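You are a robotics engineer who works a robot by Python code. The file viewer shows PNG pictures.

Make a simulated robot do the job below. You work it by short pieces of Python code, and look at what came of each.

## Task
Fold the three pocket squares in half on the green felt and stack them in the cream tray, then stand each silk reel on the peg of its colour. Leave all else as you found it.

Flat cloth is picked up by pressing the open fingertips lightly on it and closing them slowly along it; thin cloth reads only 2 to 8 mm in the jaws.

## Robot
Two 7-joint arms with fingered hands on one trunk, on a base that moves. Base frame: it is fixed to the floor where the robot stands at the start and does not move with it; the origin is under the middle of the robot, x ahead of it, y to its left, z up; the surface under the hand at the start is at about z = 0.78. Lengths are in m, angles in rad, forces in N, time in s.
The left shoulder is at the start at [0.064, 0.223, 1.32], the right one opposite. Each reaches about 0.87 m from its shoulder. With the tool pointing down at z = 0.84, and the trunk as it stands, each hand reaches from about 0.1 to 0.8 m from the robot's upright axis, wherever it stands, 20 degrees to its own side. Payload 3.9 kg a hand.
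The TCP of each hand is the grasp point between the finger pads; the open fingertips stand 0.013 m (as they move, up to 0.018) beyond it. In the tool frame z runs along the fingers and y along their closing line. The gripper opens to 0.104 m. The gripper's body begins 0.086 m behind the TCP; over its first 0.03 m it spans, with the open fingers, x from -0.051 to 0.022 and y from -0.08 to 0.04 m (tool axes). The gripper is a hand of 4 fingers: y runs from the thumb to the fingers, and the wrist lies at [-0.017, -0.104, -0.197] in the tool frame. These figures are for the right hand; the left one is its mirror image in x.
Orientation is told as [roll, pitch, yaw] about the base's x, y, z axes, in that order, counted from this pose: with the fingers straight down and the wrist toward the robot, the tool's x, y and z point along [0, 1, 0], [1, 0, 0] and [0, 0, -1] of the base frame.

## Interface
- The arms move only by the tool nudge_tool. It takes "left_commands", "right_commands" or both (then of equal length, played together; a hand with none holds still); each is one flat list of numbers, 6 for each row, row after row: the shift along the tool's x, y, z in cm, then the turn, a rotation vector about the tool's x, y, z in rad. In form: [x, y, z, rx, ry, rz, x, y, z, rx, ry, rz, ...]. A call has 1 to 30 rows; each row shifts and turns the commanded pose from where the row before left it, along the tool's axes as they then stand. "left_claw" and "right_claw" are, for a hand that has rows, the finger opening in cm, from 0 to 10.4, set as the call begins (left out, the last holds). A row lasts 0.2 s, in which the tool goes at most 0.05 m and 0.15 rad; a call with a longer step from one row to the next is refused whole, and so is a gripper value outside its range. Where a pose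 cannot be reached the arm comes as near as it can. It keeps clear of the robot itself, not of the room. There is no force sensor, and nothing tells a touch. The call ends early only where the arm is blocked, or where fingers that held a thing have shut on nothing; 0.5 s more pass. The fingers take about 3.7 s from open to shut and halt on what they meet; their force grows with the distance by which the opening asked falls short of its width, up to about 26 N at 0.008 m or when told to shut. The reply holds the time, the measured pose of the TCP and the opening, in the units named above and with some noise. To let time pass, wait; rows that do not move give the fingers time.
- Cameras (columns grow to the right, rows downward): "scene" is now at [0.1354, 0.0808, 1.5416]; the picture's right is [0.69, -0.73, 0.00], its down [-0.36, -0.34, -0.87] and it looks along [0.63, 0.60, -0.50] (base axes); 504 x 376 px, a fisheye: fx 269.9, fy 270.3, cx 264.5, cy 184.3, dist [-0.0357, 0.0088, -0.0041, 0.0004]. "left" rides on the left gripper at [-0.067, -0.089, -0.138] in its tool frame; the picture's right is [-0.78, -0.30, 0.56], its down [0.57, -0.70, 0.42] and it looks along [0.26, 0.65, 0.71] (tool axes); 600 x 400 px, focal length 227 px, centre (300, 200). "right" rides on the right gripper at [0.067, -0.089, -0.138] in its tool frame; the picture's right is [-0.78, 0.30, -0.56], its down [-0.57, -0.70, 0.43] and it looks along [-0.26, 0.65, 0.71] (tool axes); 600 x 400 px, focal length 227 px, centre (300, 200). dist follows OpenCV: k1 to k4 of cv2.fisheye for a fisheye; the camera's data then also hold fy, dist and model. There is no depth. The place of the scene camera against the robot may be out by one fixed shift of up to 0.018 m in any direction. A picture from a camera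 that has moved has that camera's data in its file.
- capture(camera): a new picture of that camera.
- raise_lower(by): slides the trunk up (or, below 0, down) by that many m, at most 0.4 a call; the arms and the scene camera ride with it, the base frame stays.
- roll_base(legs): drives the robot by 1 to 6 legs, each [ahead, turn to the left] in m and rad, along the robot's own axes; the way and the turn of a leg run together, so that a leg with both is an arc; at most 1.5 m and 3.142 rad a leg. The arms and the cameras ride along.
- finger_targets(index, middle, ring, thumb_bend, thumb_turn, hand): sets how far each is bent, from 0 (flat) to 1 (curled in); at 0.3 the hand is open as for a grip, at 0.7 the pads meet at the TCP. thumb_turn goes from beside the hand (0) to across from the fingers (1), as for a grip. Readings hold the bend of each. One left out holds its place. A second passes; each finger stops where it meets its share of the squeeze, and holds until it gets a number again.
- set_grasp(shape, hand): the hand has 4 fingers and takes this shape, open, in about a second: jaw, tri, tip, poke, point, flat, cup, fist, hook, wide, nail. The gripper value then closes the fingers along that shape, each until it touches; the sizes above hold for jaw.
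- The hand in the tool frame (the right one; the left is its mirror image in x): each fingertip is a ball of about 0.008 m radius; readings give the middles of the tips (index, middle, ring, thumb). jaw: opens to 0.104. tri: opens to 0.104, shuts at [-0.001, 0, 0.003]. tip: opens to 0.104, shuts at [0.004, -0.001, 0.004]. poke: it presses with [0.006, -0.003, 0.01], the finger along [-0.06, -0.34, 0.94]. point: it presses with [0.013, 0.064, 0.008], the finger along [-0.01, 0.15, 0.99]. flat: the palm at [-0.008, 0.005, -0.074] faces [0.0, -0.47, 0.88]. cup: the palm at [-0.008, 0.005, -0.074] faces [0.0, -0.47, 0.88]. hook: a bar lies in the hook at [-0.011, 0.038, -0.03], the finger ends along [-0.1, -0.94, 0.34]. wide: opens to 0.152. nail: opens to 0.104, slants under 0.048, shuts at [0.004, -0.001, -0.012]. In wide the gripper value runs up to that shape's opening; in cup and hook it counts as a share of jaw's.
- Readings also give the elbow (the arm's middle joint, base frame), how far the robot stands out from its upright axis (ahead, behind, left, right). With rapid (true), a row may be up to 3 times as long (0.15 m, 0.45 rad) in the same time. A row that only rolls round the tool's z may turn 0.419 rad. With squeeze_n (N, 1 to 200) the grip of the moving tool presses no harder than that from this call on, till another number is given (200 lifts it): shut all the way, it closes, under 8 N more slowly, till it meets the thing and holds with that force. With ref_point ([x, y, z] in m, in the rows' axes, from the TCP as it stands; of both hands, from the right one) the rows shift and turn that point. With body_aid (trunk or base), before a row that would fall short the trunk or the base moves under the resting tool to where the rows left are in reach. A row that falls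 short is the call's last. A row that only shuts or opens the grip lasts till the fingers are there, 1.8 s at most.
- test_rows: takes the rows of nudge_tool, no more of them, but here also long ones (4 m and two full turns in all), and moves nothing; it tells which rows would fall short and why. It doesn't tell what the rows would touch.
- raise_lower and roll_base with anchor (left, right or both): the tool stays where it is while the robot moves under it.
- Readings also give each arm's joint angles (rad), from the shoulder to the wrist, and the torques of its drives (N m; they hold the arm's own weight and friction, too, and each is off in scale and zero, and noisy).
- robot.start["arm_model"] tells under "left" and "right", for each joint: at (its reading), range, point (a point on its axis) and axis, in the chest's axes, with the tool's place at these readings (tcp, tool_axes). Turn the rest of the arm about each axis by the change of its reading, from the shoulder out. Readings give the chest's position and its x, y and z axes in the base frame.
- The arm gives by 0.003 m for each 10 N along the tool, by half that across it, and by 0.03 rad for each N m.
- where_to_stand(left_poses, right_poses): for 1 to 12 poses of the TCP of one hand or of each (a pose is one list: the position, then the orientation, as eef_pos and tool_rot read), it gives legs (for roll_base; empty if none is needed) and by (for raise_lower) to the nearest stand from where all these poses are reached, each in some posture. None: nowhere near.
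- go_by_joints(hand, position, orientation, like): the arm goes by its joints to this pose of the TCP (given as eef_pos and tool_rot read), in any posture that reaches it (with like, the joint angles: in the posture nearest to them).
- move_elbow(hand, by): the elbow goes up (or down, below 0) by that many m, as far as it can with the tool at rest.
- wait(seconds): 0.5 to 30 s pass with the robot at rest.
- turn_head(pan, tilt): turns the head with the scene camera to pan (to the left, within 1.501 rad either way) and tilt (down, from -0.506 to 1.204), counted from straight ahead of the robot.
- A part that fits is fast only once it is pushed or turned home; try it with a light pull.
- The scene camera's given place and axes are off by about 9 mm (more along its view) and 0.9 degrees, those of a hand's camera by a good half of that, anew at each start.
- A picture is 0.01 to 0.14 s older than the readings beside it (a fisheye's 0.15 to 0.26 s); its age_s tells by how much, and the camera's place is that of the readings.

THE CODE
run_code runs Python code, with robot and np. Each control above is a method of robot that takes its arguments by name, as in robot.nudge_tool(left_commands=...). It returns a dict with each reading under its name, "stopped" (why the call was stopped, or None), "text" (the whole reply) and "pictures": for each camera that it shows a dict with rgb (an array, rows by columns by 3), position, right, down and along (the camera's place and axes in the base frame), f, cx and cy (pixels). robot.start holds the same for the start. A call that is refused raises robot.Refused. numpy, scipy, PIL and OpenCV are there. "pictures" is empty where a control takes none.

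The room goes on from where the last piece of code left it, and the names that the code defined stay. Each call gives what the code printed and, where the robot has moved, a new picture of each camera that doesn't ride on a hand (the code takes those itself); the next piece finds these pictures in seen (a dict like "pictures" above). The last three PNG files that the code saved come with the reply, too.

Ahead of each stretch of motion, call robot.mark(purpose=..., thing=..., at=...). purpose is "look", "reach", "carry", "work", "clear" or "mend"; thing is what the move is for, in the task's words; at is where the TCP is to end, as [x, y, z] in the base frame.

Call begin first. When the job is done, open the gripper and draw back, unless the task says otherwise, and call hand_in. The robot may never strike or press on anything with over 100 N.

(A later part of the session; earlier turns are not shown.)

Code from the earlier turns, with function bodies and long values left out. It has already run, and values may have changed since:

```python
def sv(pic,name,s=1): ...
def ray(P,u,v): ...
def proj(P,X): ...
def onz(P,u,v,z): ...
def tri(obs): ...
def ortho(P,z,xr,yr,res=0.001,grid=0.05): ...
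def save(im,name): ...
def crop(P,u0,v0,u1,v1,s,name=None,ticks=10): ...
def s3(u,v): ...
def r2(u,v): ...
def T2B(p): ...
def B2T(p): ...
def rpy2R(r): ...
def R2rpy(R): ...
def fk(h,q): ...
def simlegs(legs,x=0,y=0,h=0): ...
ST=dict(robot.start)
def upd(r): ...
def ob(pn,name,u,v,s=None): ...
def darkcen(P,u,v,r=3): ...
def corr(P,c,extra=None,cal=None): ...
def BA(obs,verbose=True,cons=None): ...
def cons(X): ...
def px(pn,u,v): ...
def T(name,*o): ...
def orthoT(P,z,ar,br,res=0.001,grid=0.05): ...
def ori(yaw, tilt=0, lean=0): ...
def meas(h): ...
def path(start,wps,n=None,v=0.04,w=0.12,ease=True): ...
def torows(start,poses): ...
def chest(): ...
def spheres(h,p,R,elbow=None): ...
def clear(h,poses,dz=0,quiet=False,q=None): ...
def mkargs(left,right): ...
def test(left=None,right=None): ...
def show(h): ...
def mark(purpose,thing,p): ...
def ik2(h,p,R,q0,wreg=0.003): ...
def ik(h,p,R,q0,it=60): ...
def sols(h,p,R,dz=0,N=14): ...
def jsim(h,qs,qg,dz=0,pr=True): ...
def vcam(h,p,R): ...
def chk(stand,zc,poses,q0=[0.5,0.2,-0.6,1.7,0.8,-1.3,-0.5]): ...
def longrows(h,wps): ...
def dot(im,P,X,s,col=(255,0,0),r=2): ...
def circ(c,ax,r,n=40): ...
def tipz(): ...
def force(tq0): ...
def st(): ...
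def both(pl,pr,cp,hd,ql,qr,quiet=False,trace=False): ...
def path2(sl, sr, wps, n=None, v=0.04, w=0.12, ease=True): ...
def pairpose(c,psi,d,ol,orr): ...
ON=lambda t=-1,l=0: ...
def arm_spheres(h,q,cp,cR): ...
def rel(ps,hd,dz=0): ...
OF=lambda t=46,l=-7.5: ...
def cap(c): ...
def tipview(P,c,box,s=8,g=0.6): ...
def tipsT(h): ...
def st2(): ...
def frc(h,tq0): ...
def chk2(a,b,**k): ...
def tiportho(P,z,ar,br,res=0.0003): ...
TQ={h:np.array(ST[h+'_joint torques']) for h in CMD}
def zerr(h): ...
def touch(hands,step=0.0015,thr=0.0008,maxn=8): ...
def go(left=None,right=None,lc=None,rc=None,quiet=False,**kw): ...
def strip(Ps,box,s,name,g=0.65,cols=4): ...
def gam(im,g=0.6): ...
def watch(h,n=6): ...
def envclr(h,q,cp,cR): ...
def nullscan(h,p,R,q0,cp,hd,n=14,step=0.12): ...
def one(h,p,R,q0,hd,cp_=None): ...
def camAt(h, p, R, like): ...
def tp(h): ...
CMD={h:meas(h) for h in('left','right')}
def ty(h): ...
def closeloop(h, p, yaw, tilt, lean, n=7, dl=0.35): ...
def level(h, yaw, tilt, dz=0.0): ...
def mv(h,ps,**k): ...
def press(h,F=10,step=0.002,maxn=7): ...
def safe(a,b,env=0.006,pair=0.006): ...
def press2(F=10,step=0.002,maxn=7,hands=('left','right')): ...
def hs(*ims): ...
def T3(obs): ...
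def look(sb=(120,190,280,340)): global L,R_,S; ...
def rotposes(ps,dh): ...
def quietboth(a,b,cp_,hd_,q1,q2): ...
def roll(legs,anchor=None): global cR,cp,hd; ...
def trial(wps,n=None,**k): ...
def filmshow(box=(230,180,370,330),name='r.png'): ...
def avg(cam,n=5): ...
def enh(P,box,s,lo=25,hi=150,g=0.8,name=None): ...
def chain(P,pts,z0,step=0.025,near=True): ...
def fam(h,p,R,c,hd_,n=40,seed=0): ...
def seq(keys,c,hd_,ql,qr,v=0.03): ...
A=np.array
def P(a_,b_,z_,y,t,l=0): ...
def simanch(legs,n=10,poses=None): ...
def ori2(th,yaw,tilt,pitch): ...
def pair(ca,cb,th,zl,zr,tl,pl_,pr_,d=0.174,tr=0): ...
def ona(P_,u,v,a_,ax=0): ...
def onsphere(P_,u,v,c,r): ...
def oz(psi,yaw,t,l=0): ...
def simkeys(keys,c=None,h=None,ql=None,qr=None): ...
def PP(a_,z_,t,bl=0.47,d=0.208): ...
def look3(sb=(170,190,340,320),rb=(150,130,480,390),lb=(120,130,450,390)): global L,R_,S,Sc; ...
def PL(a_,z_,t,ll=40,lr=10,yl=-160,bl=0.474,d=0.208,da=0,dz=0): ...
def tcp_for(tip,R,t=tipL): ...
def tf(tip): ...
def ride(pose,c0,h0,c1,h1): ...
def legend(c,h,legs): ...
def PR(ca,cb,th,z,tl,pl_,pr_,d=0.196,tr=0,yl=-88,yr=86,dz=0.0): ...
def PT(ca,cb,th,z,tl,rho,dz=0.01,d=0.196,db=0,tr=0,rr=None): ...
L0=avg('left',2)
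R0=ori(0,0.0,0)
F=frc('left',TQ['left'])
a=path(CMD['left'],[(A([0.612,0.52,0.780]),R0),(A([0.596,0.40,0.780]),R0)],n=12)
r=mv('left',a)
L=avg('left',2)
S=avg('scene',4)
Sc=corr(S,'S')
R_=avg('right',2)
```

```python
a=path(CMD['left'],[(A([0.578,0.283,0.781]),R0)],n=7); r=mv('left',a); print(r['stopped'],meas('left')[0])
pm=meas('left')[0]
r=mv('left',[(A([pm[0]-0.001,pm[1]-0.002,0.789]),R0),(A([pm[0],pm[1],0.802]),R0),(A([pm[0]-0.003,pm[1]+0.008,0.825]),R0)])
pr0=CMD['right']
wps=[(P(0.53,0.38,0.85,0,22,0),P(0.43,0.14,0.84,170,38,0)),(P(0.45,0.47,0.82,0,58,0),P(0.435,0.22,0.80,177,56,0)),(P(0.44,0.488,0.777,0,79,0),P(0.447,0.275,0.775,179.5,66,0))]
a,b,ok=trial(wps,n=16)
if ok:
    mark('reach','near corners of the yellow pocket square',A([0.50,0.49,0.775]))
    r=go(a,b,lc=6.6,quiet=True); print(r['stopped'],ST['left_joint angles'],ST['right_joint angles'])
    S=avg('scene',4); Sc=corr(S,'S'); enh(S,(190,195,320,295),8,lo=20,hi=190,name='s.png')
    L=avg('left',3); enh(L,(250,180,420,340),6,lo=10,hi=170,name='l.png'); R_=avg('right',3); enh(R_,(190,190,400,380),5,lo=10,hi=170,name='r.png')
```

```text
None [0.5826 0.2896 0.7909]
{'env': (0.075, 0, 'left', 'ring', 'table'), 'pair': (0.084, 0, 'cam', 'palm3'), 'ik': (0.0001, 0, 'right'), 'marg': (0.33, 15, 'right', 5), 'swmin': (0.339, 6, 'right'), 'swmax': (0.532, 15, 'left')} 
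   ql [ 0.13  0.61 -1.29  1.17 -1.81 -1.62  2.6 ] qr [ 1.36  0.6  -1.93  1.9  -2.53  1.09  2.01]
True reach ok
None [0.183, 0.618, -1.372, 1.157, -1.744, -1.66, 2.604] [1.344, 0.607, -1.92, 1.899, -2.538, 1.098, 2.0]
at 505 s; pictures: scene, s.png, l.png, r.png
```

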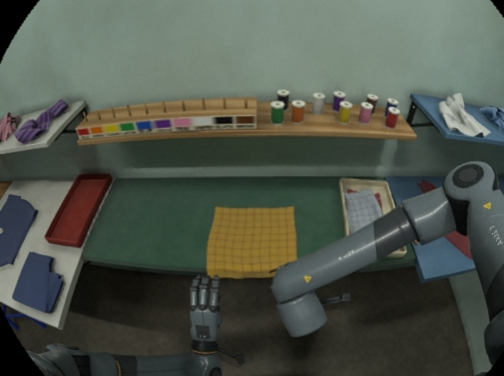

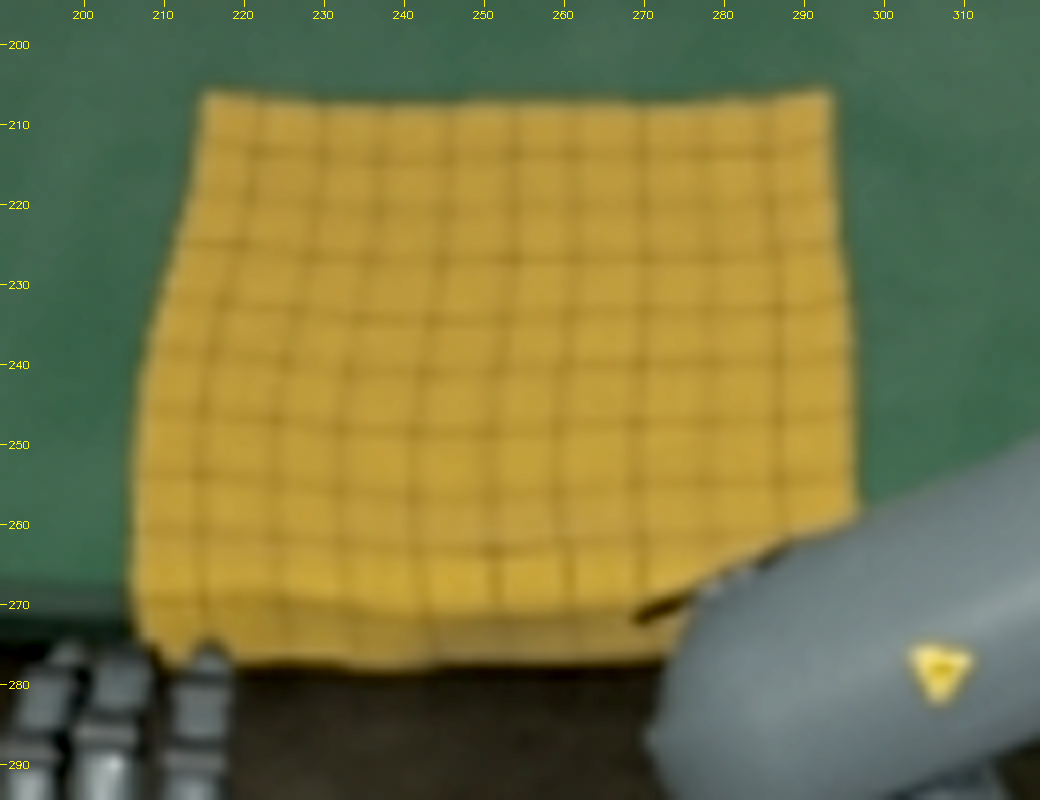

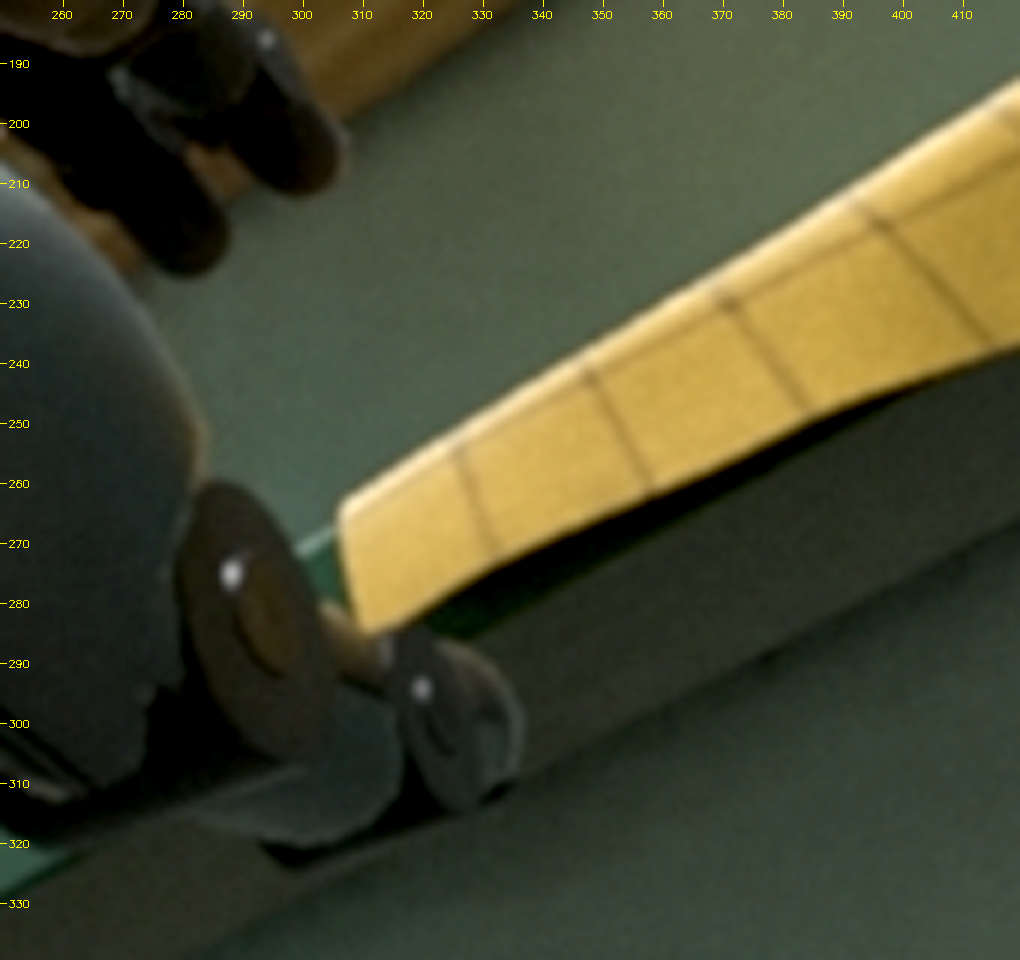

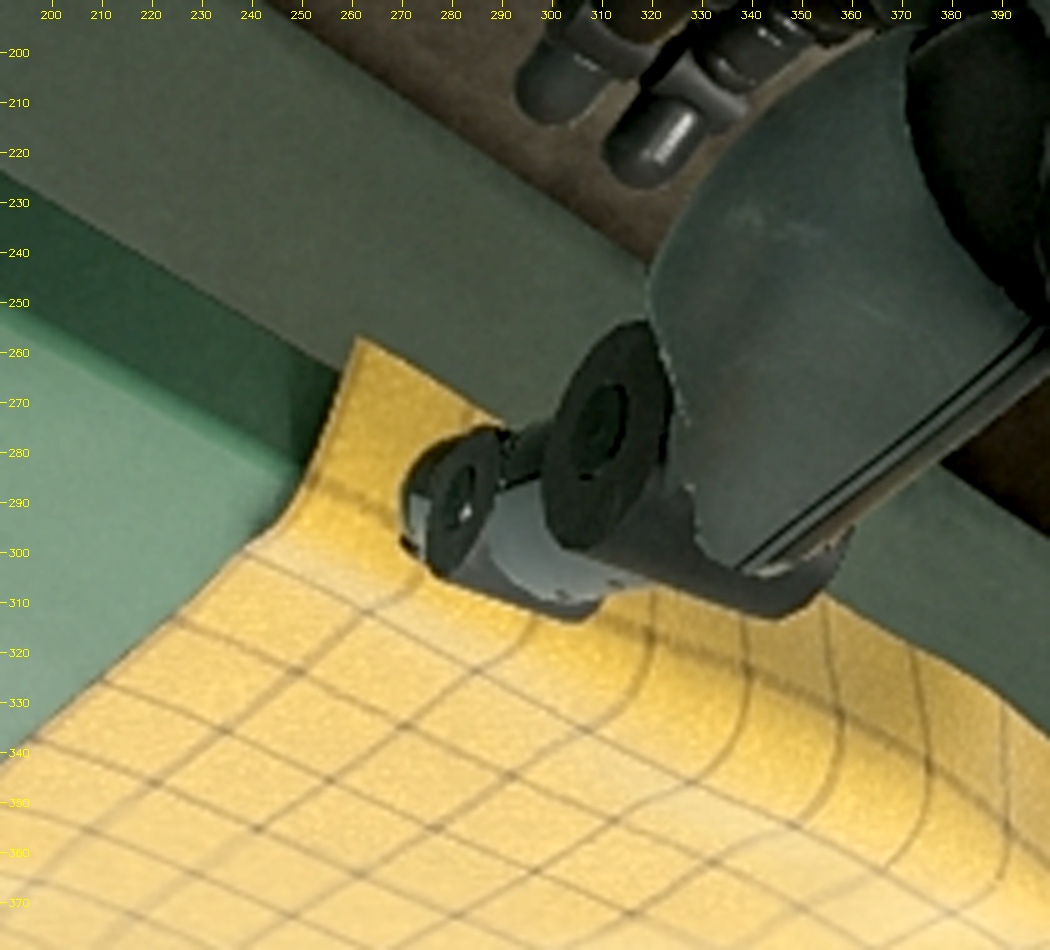

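```python
print('left corner',T3([(Sc,208,277),(L,309.5,286)]),[ona(L,309.5,286,a_).round(3) for a_ in (0.485,0.495)],'mid',T3([(Sc,217,277.5),(L,333,272)]),T3([(Sc,225,278),(L,358,261)]))
print('L table top',[ona(L,302,269,a_).round(3) for a_ in (0.498,0.505)],'bot',[ona(L,255,327,a_).round(3) for a_ in (0.498,0.505)])
print('right corner',[ona(R_,261,257,a_).round(3) for a_ in (0.485,0.49,0.495)],'line2',ona(R_,238,299,0.781,2).round(3),'edge',ona(R_,230,273,0.778,2).round(3))
cp,cR=chest(); hd=np.degrees(np.arctan2(cR[1,0],cR[0,0]))
def PY(a_,bl,z_,tl,tr,d=0.214,yl=0,ll=0): return (P(a_,bl,z_,yl,tl,ll),P(a_,bl-d,z_,179.5,tr,0))
keys=[(CMD['left'],CMD['right']),PY(0.50,0.49,0.775,79,66),PY(0.487,0.49,0.781,79,66),PY(0.52,0.48,0.87,45,42),PY(0.51,0.44,0.98,8,18),PY(0.465,0.42,1.03,-8,6),PY(0.45,0.425,0.98,-8,6),PY(0.45,0.44,0.93,-4,8),PY(0.50,0.455,0.90,6,12),PY(0.61,0.46,0.90,22,30),PY(0.60,0.46,0.87,34,38),PY(0.55,0.46,0.85,50,47),PY(0.49,0.46,0.803,72,62)]
simkeys(keys)
```

```text
left corner [0.485 0.51  0.755] [array([0.485, 0.512, 0.755]), array([0.495, 0.516, 0.757])] mid [0.485 0.484 0.755] [0.486 0.461 0.753]
L table top [array([0.498, 0.518, 0.776]), array([0.505, 0.521, 0.778])] bot [array([0.498, 0.593, 0.75 ]), array([0.505, 0.598, 0.751])]
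right corner [array([0.485, 0.26 , 0.767]), array([0.49 , 0.262, 0.761]), array([0.495, 0.264, 0.755])] line2 [0.525 0.266 0.781] edge [0.506 0.246 0.778]
[0.5   0.49  0.775] [0.5   0.276 0.775] (0.022, 5, 'right', 'ring', 'table') 0.111 0.0 (0.33, 0, 'right', 5) 0.395 0.553 
     [ 0.23  0.55 -1.25  1.03 -1.77 -1.54  2.67] [ 1.37  0.61 -1.9   1.75 -2.45  0.98  1.88]
[0.487 0.49  0.781] [0.487 0.276 0.781] (0.022, 0, 'right', 'ring', 'table') 0.111 0.0 (0.33, 0, 'left', 7) 0.415 0.553 
     [ 0.19  0.58 -1.23  1.1  -1.81 -1.54  2.64] [ 1.4   0.61 -1.93  1.8  -2.45  1.    1.92]
[0.52 0.48 0.87] [0.52  0.266 0.87 ] (0.034, 2, 'right', 'index', 'table') 0.105 0.0 (0.36, 0, 'left', 7) 0.372 0.543 
     [ 0.07  0.86 -0.98  1.93 -1.1  -0.98  1.88] [ 1.46  0.83 -1.72  1.66 -1.63  1.07  1.13]
[0.51 0.44 0.98] [0.51  0.226 0.98 ] (0.093, 0, 'right', 'index', 'table') 0.099 0.0 (0.18, 7, 'left', 4) 0.31 0.472 
     [ 0.41  0.72 -0.77  2.33  0.13 -1.61  1.09] [ 1.56  0.94 -1.64  1.49 -1.13  1.51  0.77]
[0.465 0.42  1.03 ] [0.465 0.206 1.03 ] (0.132, 0, 'right', 'housing', 'shelf') 0.096 0.0001 (0.09, 5, 'left', 4) 0.319 0.472 
     [ 0.8   0.9  -0.81  2.42  0.8  -1.81  1.37] [ 1.73  1.01 -1.81  1.55 -0.87  1.63  0.71]
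[0.45  0.425 0.98 ] [0.45  0.211 0.98 ] (0.135, 2, 'right', 'housing', 'shelf') 0.096 0.0001 (0.06, 2, 'left', 4) 0.311 0.466 
     [ 0.74  0.98 -0.96  2.45  0.68 -1.68  1.43] [ 1.67  0.99 -1.85  1.59 -0.9   1.52  0.72]
[0.45 0.44 0.93] [0.45  0.226 0.93 ] (0.119, 2, 'right', 'housing', 'shelf') 0.096 0.0 (0.06, 0, 'left', 4) 0.305 0.46 
     [ 0.63  1.04 -1.08  2.44  0.44 -1.53  1.44] [ 1.6   0.91 -1.86  1.57 -0.97  1.42  0.74]
[0.5   0.455 0.9  ] [0.5   0.241 0.9  ] (0.079, 5, 'right', 'housing', 'shelf') 0.097 0.0 (0.07, 0, 'left', 4) 0.305 0.502 
     [ 0.6   1.05 -1.17  2.29  0.17 -1.33  1.48] [ 1.53  0.78 -1.81  1.35 -1.02  1.4   0.69]
[0.61 0.46 0.9 ] [0.61  0.246 0.9  ] (0.05, 6, 'right', 'housing', 'shelf') 0.1 0.0 (0.22, 0, 'left', 4) 0.332 0.54 
     [ 0.64  0.94 -1.17  1.95 -0.12 -1.09  1.55] [ 1.54  0.68 -1.8   1.13 -1.17  1.25  0.63]
[0.6  0.46 0.87] [0.6   0.246 0.87 ] (0.05, 0, 'right', 'housing', 'shelf') 0.1 0.0 (0.56, 0, 'left', 4) 0.404 0.54 
     [ 0.51  0.89 -1.21  1.84 -0.57 -1.03  1.79] [ 1.52  0.73 -1.82  1.29 -1.33  1.06  0.78]
[0.55 0.46 0.85] [0.55  0.246 0.85 ] (0.067, 5, 'left', 'thumbbase', 'table') 0.103 0.0 (0.68, 0, 'left', 4) 0.409 0.51 
     [ 0.37  0.86 -1.29  1.74 -1.09 -1.16  2.1 ] [ 1.52  0.81 -1.86  1.6  -1.65  0.91  1.13]
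[0.49  0.46  0.803] [0.49  0.246 0.803] (0.036, 4, 'right', 'ring', 'table') 0.105 0.0 (0.52, 6, 'left', 6) 0.394 0.501 
     [ 0.27  0.66 -1.37  1.33 -1.6  -1.49  2.46] [ 1.42  0.76 -1.9   1.87 -2.33  0.95  1.77]
at 505 s; pictures: none, as the robot has not moved
```

```python
R79=ori(0,79,0); Rr=ori(179.5,66,0); bl,br=0.4915,0.280
a,b,ok=trial([((A([0.47,bl,0.7755]),R79),(A([0.475,br,0.773]),Rr)),((A([0.499,bl,0.7755]),R79),(A([0.503,br,0.773]),Rr))],n=5)
if ok:
    r=go(a,b,quiet=True); print(r['stopped'],tipsT('left')[3],tipsT('right')[0])
    k=np.arange(1,14)
    ka=np.interp(k,[0,4,7,10,13],[0.499,0.498,0.495,0.4915,0.4875]); kz=np.interp(k,[0,13],[0.776,0.782])
    ra=np.interp(k,[0,2,6,10,13],[0.503,0.5025,0.495,0.488,0.487]); rz=np.interp(k,[0,2,10,13],[0.773,0.773,0.780,0.782])
    r=go([(A([x,bl,z]),R79) for x,z in zip(ka,kz)],[(A([x,br,z]),Rr) for x,z in zip(ra,rz)],lc=0,rc=0,quiet=True); print(r['stopped'],ST['left_grip_width'],ST['right_grip_width'])
    upd(robot.wait(seconds=0.6)); print(ST['left_fingertips'],ST['right_fingertips'])
    L=avg('left',6); enh(L,(265,200,385,305),8,lo=0,hi=110,g=0.7,name='l.png'); R_=avg('right',4); enh(R_,(245,205,345,295),9,lo=5,hi=150,name='r.png')
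    S=avg('scene',4); Sc=corr(S,'S'); enh(S,(190,195,320,295),8,lo=20,hi=190,name='s.png')
```

```text
{'env': (0.019, 4, 'right', 'ring', 'table'), 'pair': (0.11, 4, 'cam', 'kn'), 'ik': (0.0, 4, 'right'), 'marg': (0.33, 0, 'right', 5), 'swmin': (0.399, 0, 'right'), 'swmax': (0.552, 4, 'left')} 
   ql [ 0.24  0.56 -1.27  1.04 -1.76 -1.55  2.67] qr [ 1.36  0.6  -1.9   1.73 -2.44  0.98  1.86]
True reach ok
None [0.4941 0.4919 0.7329] [0.4926 0.2698 0.7382]
STOPPED stopped in row 10 (right hand): the held thing left the tool; the commanded pose is now the measured one
stopped in row 10 (right hand): the held thing left the tool; the commanded pose is now the measured one 0.0028 0.0068
[[-0.0069, 0.0058, 0.0048], [0.0114, 0.0057, 0.0058], [0.0301, 0.0079, -0.0014], [-0.0012, -0.0258, 0.0042]] [[0.0057, -0.0018, 0.0021], [-0.0105, -0.0012, 0.0024], [-0.0293, -0.0001, 0.0013], [-0.0003, -0.0135, 0.0022]]
at 512 s; pictures: scene, l.png, r.png, s.png
```

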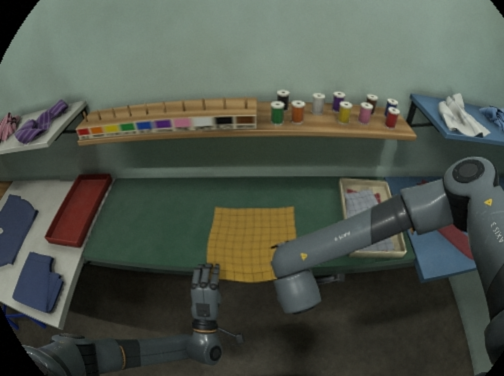

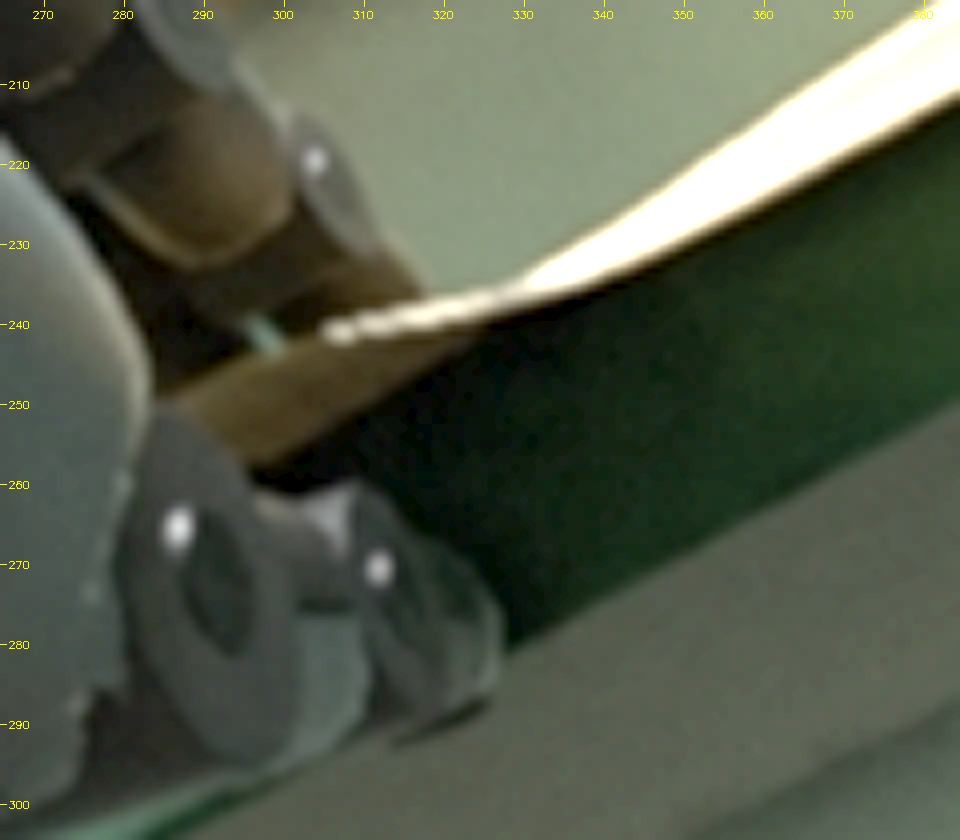

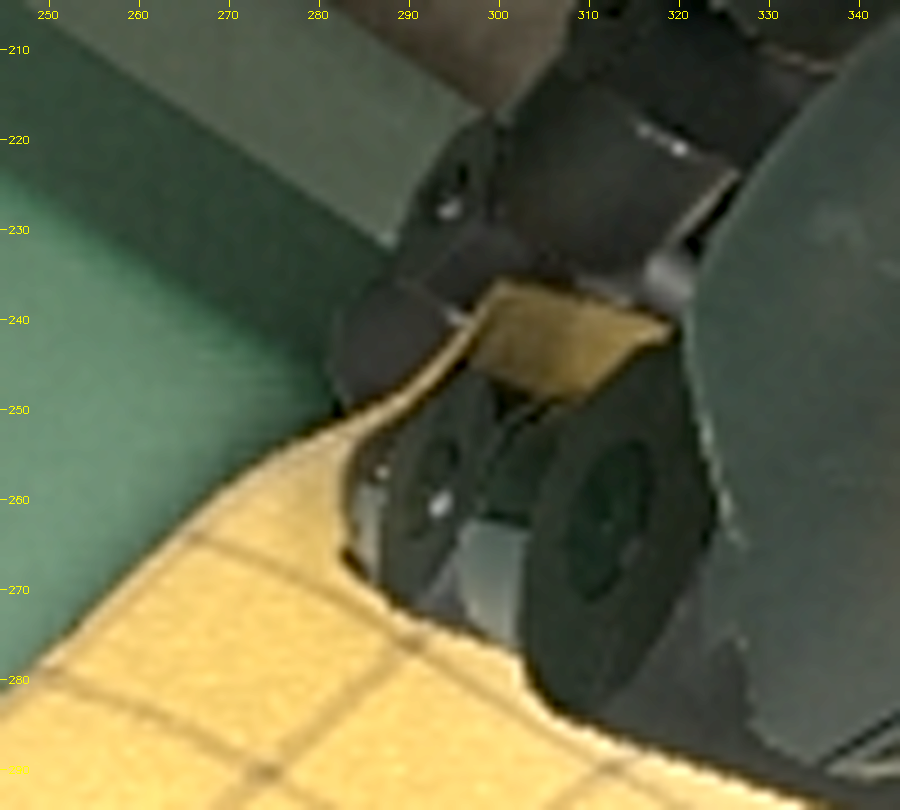

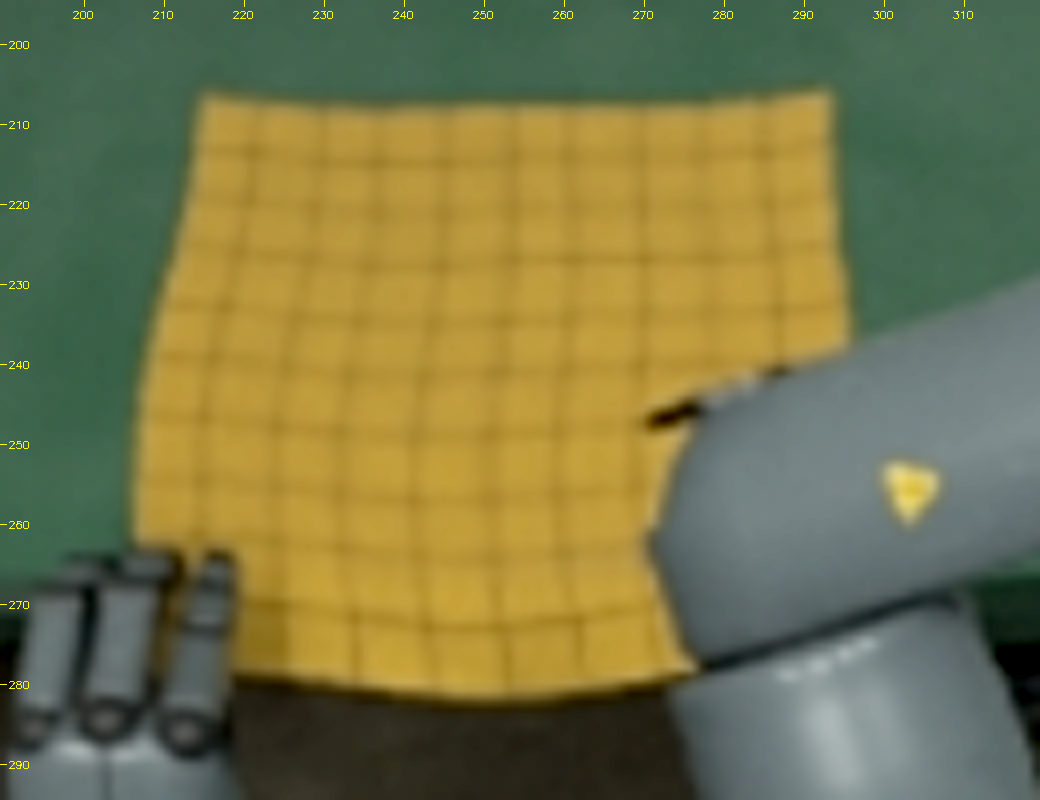

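```python
print(meas('left')[0],meas('right')[0],tipsT('left'),ST['text'][:600])
CMD['left']=meas('left'); CMD['right']=meas('right')
l0,r0=CMD['left'][0],CMD['right'][0]
a=[(l0+(A([0.487,bl,0.784])-l0)*f,R79) for f in (0.35,0.65,0.85,1,1,1)]; b=[(r0+(A([0.487,br,0.782])-r0)*f,Rr) for f in (0.35,0.65,0.85,1,1,1)]
r=go(a,b,lc=0,rc=0,quiet=True); print(r['stopped'],ST['left_grip_width'],ST['right_grip_width'],ST['left_fingertips'],ST['right_fingertips'])
L=avg('left',6); enh(L,(265,200,385,305),8,lo=0,hi=110,g=0.7,name='l.png'); R_=avg('right',4); enh(R_,(245,205,345,295),9,lo=5,hi=150,name='r.png')
```

```text
[0.4962 0.4911 0.7826] [0.4906 0.2796 0.78  ] [[0.502  0.4842 0.7875]
 [0.5031 0.5025 0.787 ]
 [0.4965 0.5213 0.7903]
 [0.4955 0.4896 0.7565]] time: 0.0
left_eef_pos: [0.3725, 0.4823, 1.2237]
left_tool_rot: [-0.003, -0.002, 0.007]
left_grip_width: 0.1036
left_shape: jaw
left_bend: [0.3, 0.3, 0.3, 0.3, 0.98]
left_fingertips: [[-0.0118, 0.059, 0.0031], [0.0104, 0.0597, 0.0036], [0.0352, 0.0597, -0.0005], [-0.0001, -0.0594, 0.0007]]
left_joint angles: [-0.318, 0.955, 0.929, 2.337, 1.309, -1.712, 0.188]
left_joint torques: [3.96, 9.96, 5.18, 1.44, -0.83, 0.75, 0.16]
left_elbow: [0.0131, 0.471, 1.1769]
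right_eef_pos: [0.5043, 0.0214, 1.2882]
right_tool_rot: [-0.004, -0.003, -0.007]
right_grip_width: 0.1036
right_shape: jaw
right_bend: [0.
None 0.0 0.0 [[-0.0069, 0.0058, 0.0048], [0.0114, 0.0057, 0.0058], [0.0296, 0.0019, -0.002], [-0.0012, -0.0258, 0.0042]] [[0.0065, -0.0027, 0.0028], [-0.011, -0.0008, 0.0035], [-0.0293, -0.0001, 0.0013], [-0.0007, -0.0094, 0.0022]]
at 514 s; pictures: scene, l.png, r.png
```

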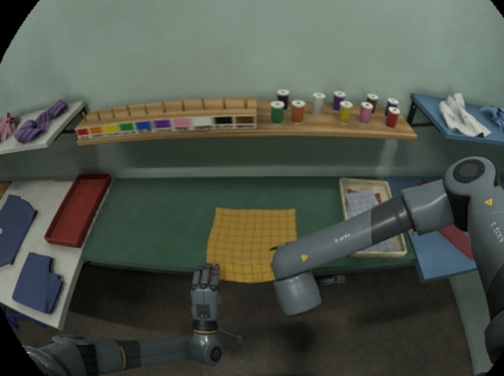

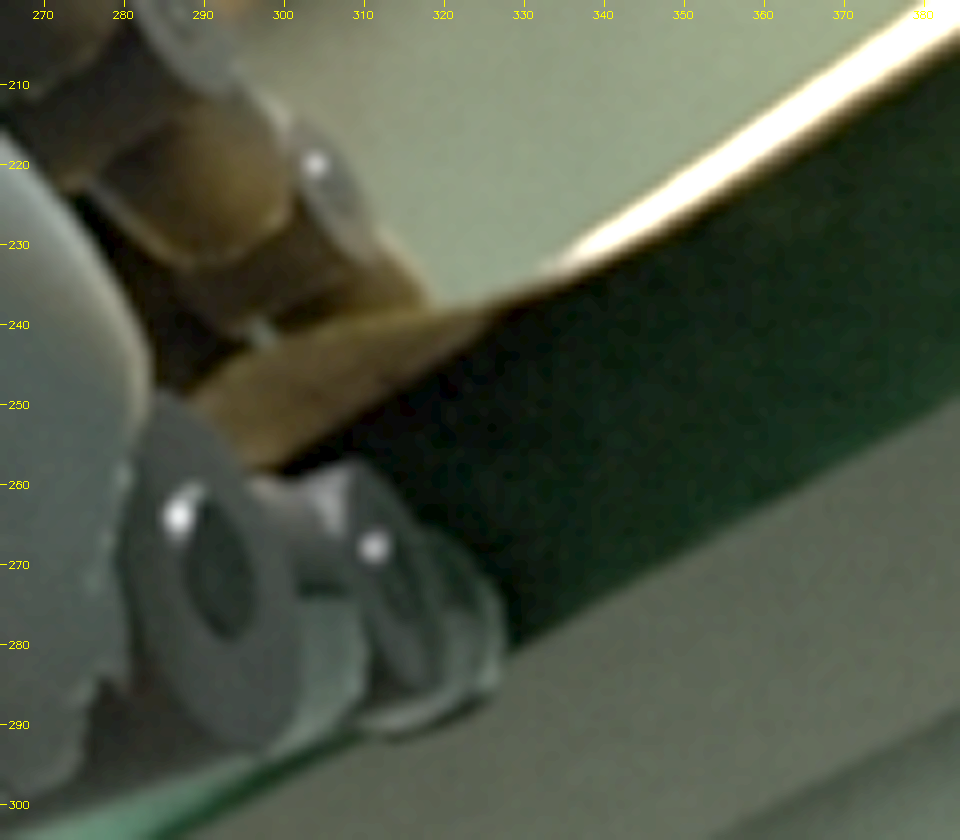

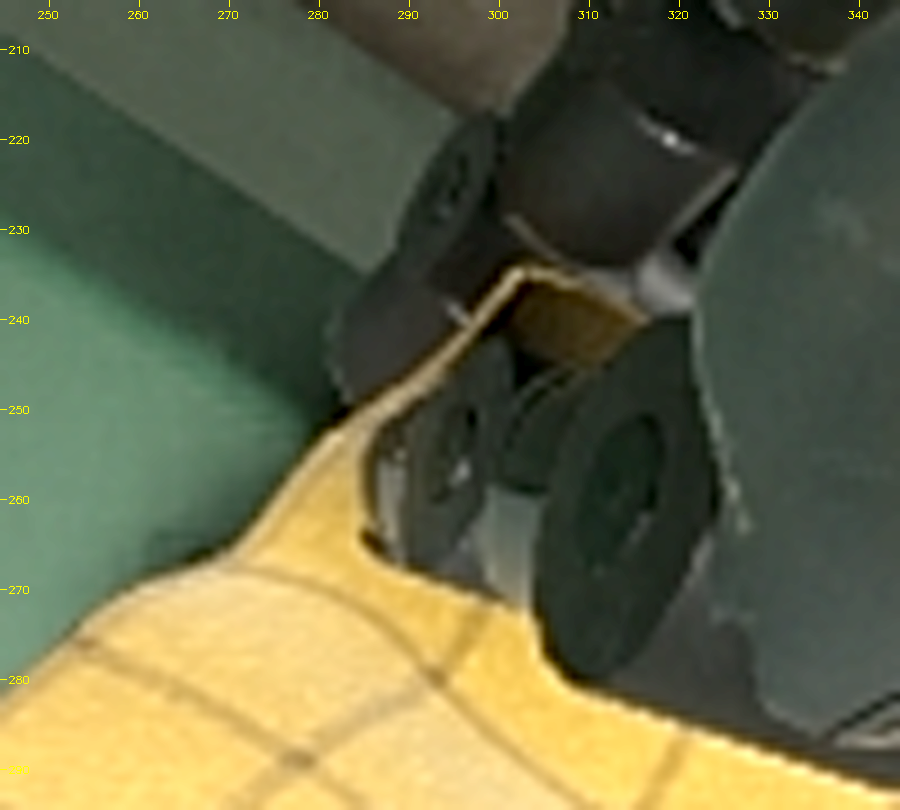

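```python
print(meas('left')[0],CMD['left'][0],tipsT('left'))
a=[(A([0.484,bl,0.785]),R79),(A([0.481,bl,0.786]),R79),(A([0.479,bl,0.787]),R79),(A([0.479,bl,0.787]),R79),(A([0.479,bl,0.787]),R79)]
r=mv('left',a); print(r['stopped'],meas('left')[0],ST['left_fingertips'])
L=avg('left',6); enh(L,(265,200,385,305),8,lo=0,hi=110,g=0.7,name='l.png')
```

```text
[0.4959 0.4911 0.7829] [0.487  0.4915 0.784 ] [[0.5017 0.4842 0.7878]
 [0.5026 0.5025 0.7874]
 [0.4943 0.5207 0.785 ]
 [0.4953 0.4898 0.7568]]
None [0.4789 0.492  0.7848] [[-0.0066, 0.003, 0.0036], [0.0107, -0.0005, 0.0041], [0.0296, 0.0019, -0.002], [-0.0003, -0.0096, 0.0011]]
at 516 s; pictures: scene, l.png
```

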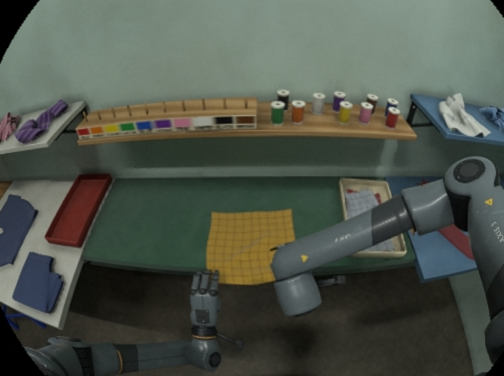

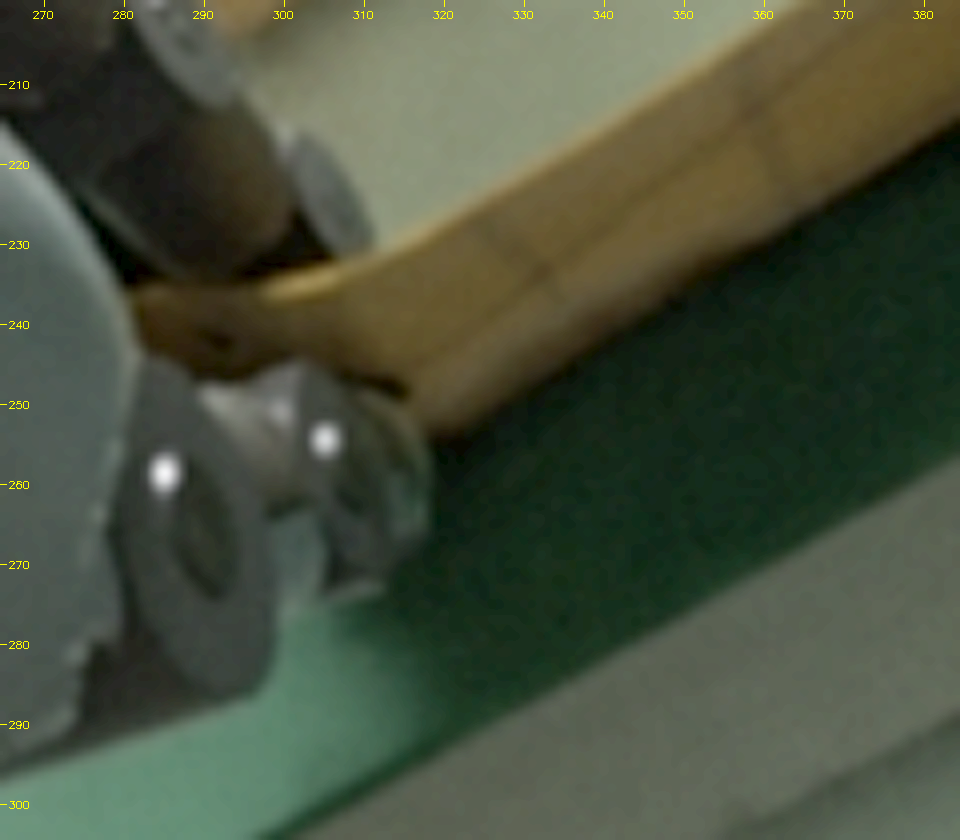

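```python
def PY(a_,bl,z_,tl,tr,d=0.212,yl=0,ll=0,da=0): return (P(a_,bl,z_,yl,tl,ll),P(a_+da,bl-d,z_,179.5,tr,0))
for t_,b_,yl_ in ((-14,0.40,0),(-14,0.42,-15),(-20,0.42,0)):
    print('--',t_,b_,yl_)
    keys=[(CMD['left'],CMD['right']),PY(0.515,0.48,0.87,42,42),PY(0.515,0.44,0.97,2,18,yl=yl_/2),PY(0.47,b_,1.035,t_,4,yl=yl_),PY(0.455,b_,0.99,t_,4,yl=yl_),PY(0.455,b_+0.01,0.935,t_+3,6,yl=yl_),PY(0.505,b_+0.02,0.90,2,12,yl=yl_/2),PY(0.61,b_+0.03,0.90,22,30)]
    simkeys(keys)
```

```text
-- -14 0.4 0
[0.515 0.48  0.87 ] [0.515 0.268 0.87 ] (0.034, 2, 'right', 'ring', 'table') 0.102 0.0 (0.39, 0, 'left', 7) 0.361 0.534 
     [ 0.17  0.94 -1.1   1.98 -0.98 -1.06  1.88] [ 1.46  0.83 -1.71  1.67 -1.64  1.07  1.15]
[0.515 0.44  0.97 ] [0.515 0.228 0.97 ] (0.094, 0, 'right', 'index', 'table') 0.093 0.0 (0.2, 7, 'left', 4) 0.317 0.479 
     [ 0.56  0.85 -0.84  2.3   0.37 -1.59  1.21] [ 1.54  0.91 -1.63  1.46 -1.14  1.5   0.76]
[0.47  0.4   1.035] [0.47  0.188 1.035] (0.122, 0, 'right', 'housing', 'shelf') 0.092 0.0001 (0.18, 3, 'left', 4) 0.339 0.479 
     [ 1.05  0.97 -0.97  2.33  1.06 -1.7   1.47] [ 1.74  1.03 -1.84  1.51 -0.84  1.68  0.65]
[0.455 0.4   0.99 ] [0.455 0.188 0.99 ] (0.132, 2, 'right', 'housing', 'shelf') 0.092 0.0001 (0.14, 2, 'left', 4) 0.341 0.475 
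     [ 1.05  1.02 -1.13  2.38  0.96 -1.59  1.54] [ 1.68  1.03 -1.86  1.57 -0.89  1.58  0.66]
[0.455 0.41  0.935] [0.455 0.198 0.935] (0.111, 2, 'right', 'housing', 'shelf') 0.092 0.0 (0.13, 1, 'left', 4) 0.336 0.465 
     [ 0.99  1.04 -1.29  2.37  0.74 -1.47  1.58] [ 1.59  0.96 -1.87  1.54 -0.95  1.47  0.67]
[0.505 0.42  0.9  ] [0.505 0.208 0.9  ] (0.077, 5, 'right', 'housing', 'shelf') 0.092 0.0 (0.14, 0, 'left', 4) 0.336 0.5 
     [ 0.92  1.02 -1.41  2.24  0.35 -1.33  1.63] [ 1.52  0.85 -1.83  1.36 -1.04  1.41  0.63]
[0.61 0.43 0.9 ] [0.61  0.218 0.9  ] (0.051, 6, 'right', 'housing', 'shelf') 0.097 0.0 (0.27, 0, 'left', 4) 0.353 0.534 
     [ 0.89  0.94 -1.44  1.94 -0.07 -1.14  1.74] [ 1.53  0.75 -1.8   1.16 -1.18  1.24  0.6 ]
-- -14 0.42 -15
[0.515 0.48  0.87 ] [0.515 0.268 0.87 ] (0.034, 2, 'right', 'ring', 'table') 0.102 0.0 (0.39, 0, 'left', 7) 0.361 0.534 
     [ 0.17  0.94 -1.1   1.98 -0.98 -1.06  1.88] [ 1.46  0.83 -1.71  1.67 -1.64  1.07  1.15]
[0.515 0.44  0.97 ] [0.515 0.228 0.97 ] (0.094, 0, 'right', 'index', 'table') 0.102 0.0 (0.18, 8, 'left', 4) 0.315 0.479 
     [ 0.58  0.93 -0.86  2.32  0.45 -1.46  1.14] [ 1.54  0.91 -1.63  1.46 -1.14  1.5   0.76]
[0.47  0.42  1.035] [0.47  0.208 1.035] (0.122, 0, 'right', 'housing', 'shelf') 0.107 0.0 (0.15, 4, 'left', 4) 0.338 0.479 
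     [ 0.85  1.02 -0.77  2.36  1.08 -1.59  1.11] [ 1.76  0.98 -1.85  1.5  -0.82  1.66  0.68]
[0.455 0.42  0.99 ] [0.455 0.208 0.99 ] (0.131, 2, 'right', 'housing', 'shelf') 0.12 0.0 (0.11, 2, 'left', 4) 0.334 0.478 
     [ 0.79  1.06 -0.89  2.4   0.96 -1.49  1.15] [ 1.69  0.98 -1.87  1.55 -0.86  1.57  0.69]
[0.455 0.43  0.935] [0.455 0.218 0.935] (0.11, 2, 'right', 'housing', 'shelf') 0.12 0.0 (0.11, 0, 'left', 4) 0.331 0.469 
     [ 0.68  1.08 -0.99  2.39  0.73 -1.37  1.15] [ 1.6   0.91 -1.87  1.53 -0.93  1.46  0.7 ]
[0.505 0.44  0.9  ] [0.505 0.228 0.9  ] (0.075, 5, 'right', 'housing', 'shelf') 0.111 0.0 (0.13, 0, 'left', 4) 0.331 0.504 
     [ 0.59  1.   -1.08  2.25  0.3  -1.28  1.28] [ 1.53  0.8  -1.83  1.34 -1.02  1.41  0.66]
[0.61 0.45 0.9 ] [0.61  0.238 0.9  ] (0.05, 6, 'right', 'housing', 'shelf') 0.099 0.0 (0.26, 0, 'left', 4) 0.348 0.538 
     [ 0.58  0.86 -1.09  1.93 -0.14 -1.11  1.47] [ 1.54  0.7  -1.8   1.14 -1.17  1.24  0.62]
-- -20 0.42 0
[0.515 0.48  0.87 ] [0.515 0.268 0.87 ] (0.034, 2, 'right', 'ring', 'table') 0.102 0.0 (0.39, 0, 'left', 7) 0.361 0.534 
     [ 0.17  0.94 -1.1   1.98 -0.98 -1.06  1.88] [ 1.46  0.83 -1.71  1.67 -1.64  1.07  1.15]
[0.515 0.44  0.97 ] [0.515 0.228 0.97 ] (0.094, 0, 'right', 'index', 'table') 0.093 0.0 (0.2, 7, 'left', 4) 0.317 0.479 
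     [ 0.56  0.85 -0.84  2.3   0.37 -1.59  1.21] [ 1.54  0.91 -1.63  1.46 -1.14  1.5   0.76]
[0.47  0.42  1.035] [0.47  0.208 1.035] (0.122, 0, 'right', 'housing', 'shelf') 0.089 0.0001 (0.19, 3, 'left', 4) 0.339 0.479 
     [ 1.08  1.04 -0.95  2.29  1.22 -1.66  1.41] [ 1.76  0.98 -1.85  1.5  -0.82  1.66  0.68]
[0.455 0.42  0.99 ] [0.455 0.208 0.99 ] (0.131, 2, 'right', 'housing', 'shelf') 0.089 0.0001 (0.17, 2, 'left', 4) 0.353 0.478 
     [ 1.07  1.08 -1.11  2.34  1.13 -1.55  1.47] [ 1.69  0.98 -1.87  1.55 -0.86  1.57  0.69]
[0.455 0.43  0.935] [0.455 0.218 0.935] (0.11, 2, 'right', 'housing', 'shelf') 0.089 0.0 (0.16, 1, 'left', 4) 0.347 0.469 
     [ 1.    1.1  -1.25  2.34  0.91 -1.43  1.5 ] [ 1.6   0.91 -1.87  1.53 -0.93  1.46  0.7 ]
[0.505 0.44  0.9  ] [0.505 0.228 0.9  ] (0.075, 6, 'right', 'housing', 'shelf') 0.09 0.0 (0.17, 0, 'left', 4) 0.344 0.504 
     [ 0.87  1.08 -1.37  2.27  0.34 -1.3   1.6 ] [ 1.53  0.8  -1.82  1.34 -1.02  1.41  0.66]
[0.61 0.45 0.9 ] [0.61  0.238 0.9  ] (0.05, 6, 'right', 'housing', 'shelf') 0.097 0.0 (0.25, 0, 'left', 4) 0.347 0.538 
     [ 0.83  0.99 -1.38  1.96 -0.08 -1.1   1.72] [ 1.54  0.7  -1.8   1.14 -1.17  1.24  0.62]
at 516 s; pictures: none, as the robot has not moved
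```

```python
t_,b_=-17,0.42
wps=[PY(0.51,0.48,0.87,42,42),PY(0.51,0.445,0.965,2,18),PY(0.472,b_,1.025,t_+2,5),PY(0.455,b_,1.015,t_,4)]
a,b,ok=trial(wps,n=22)
if ok:
    mark('work','fold the yellow pocket square',A([0.455,0.42,1.015]))
    r=go(a,b,quiet=True); print(r['stopped'],ST['left_joint angles']); look3(sb=(190,180,350,320),rb=(170,200,500,400),lb=(150,100,520,400))
```

```text
{'env': (0.034, 1, 'right', 'index', 'table'), 'pair': (0.09, 21, 'cam', 'palm2'), 'ik': (0.0001, 21, 'left'), 'marg': (0.14, 21, 'left', 4), 'swmin': (0.314, 12, 'left'), 'swmax': (0.525, 0, 'left')} 
   ql [ 0.99  1.04 -0.96  2.38  1.08 -1.66  1.45] qr [ 1.69  1.   -1.81  1.56 -0.87  1.63  0.71]
True reach ok
None [0.838, 0.915, -0.831, 2.361, 0.974, -1.794, 1.377]
at 521 s; pictures: scene, s.png, r.png, l.png
```

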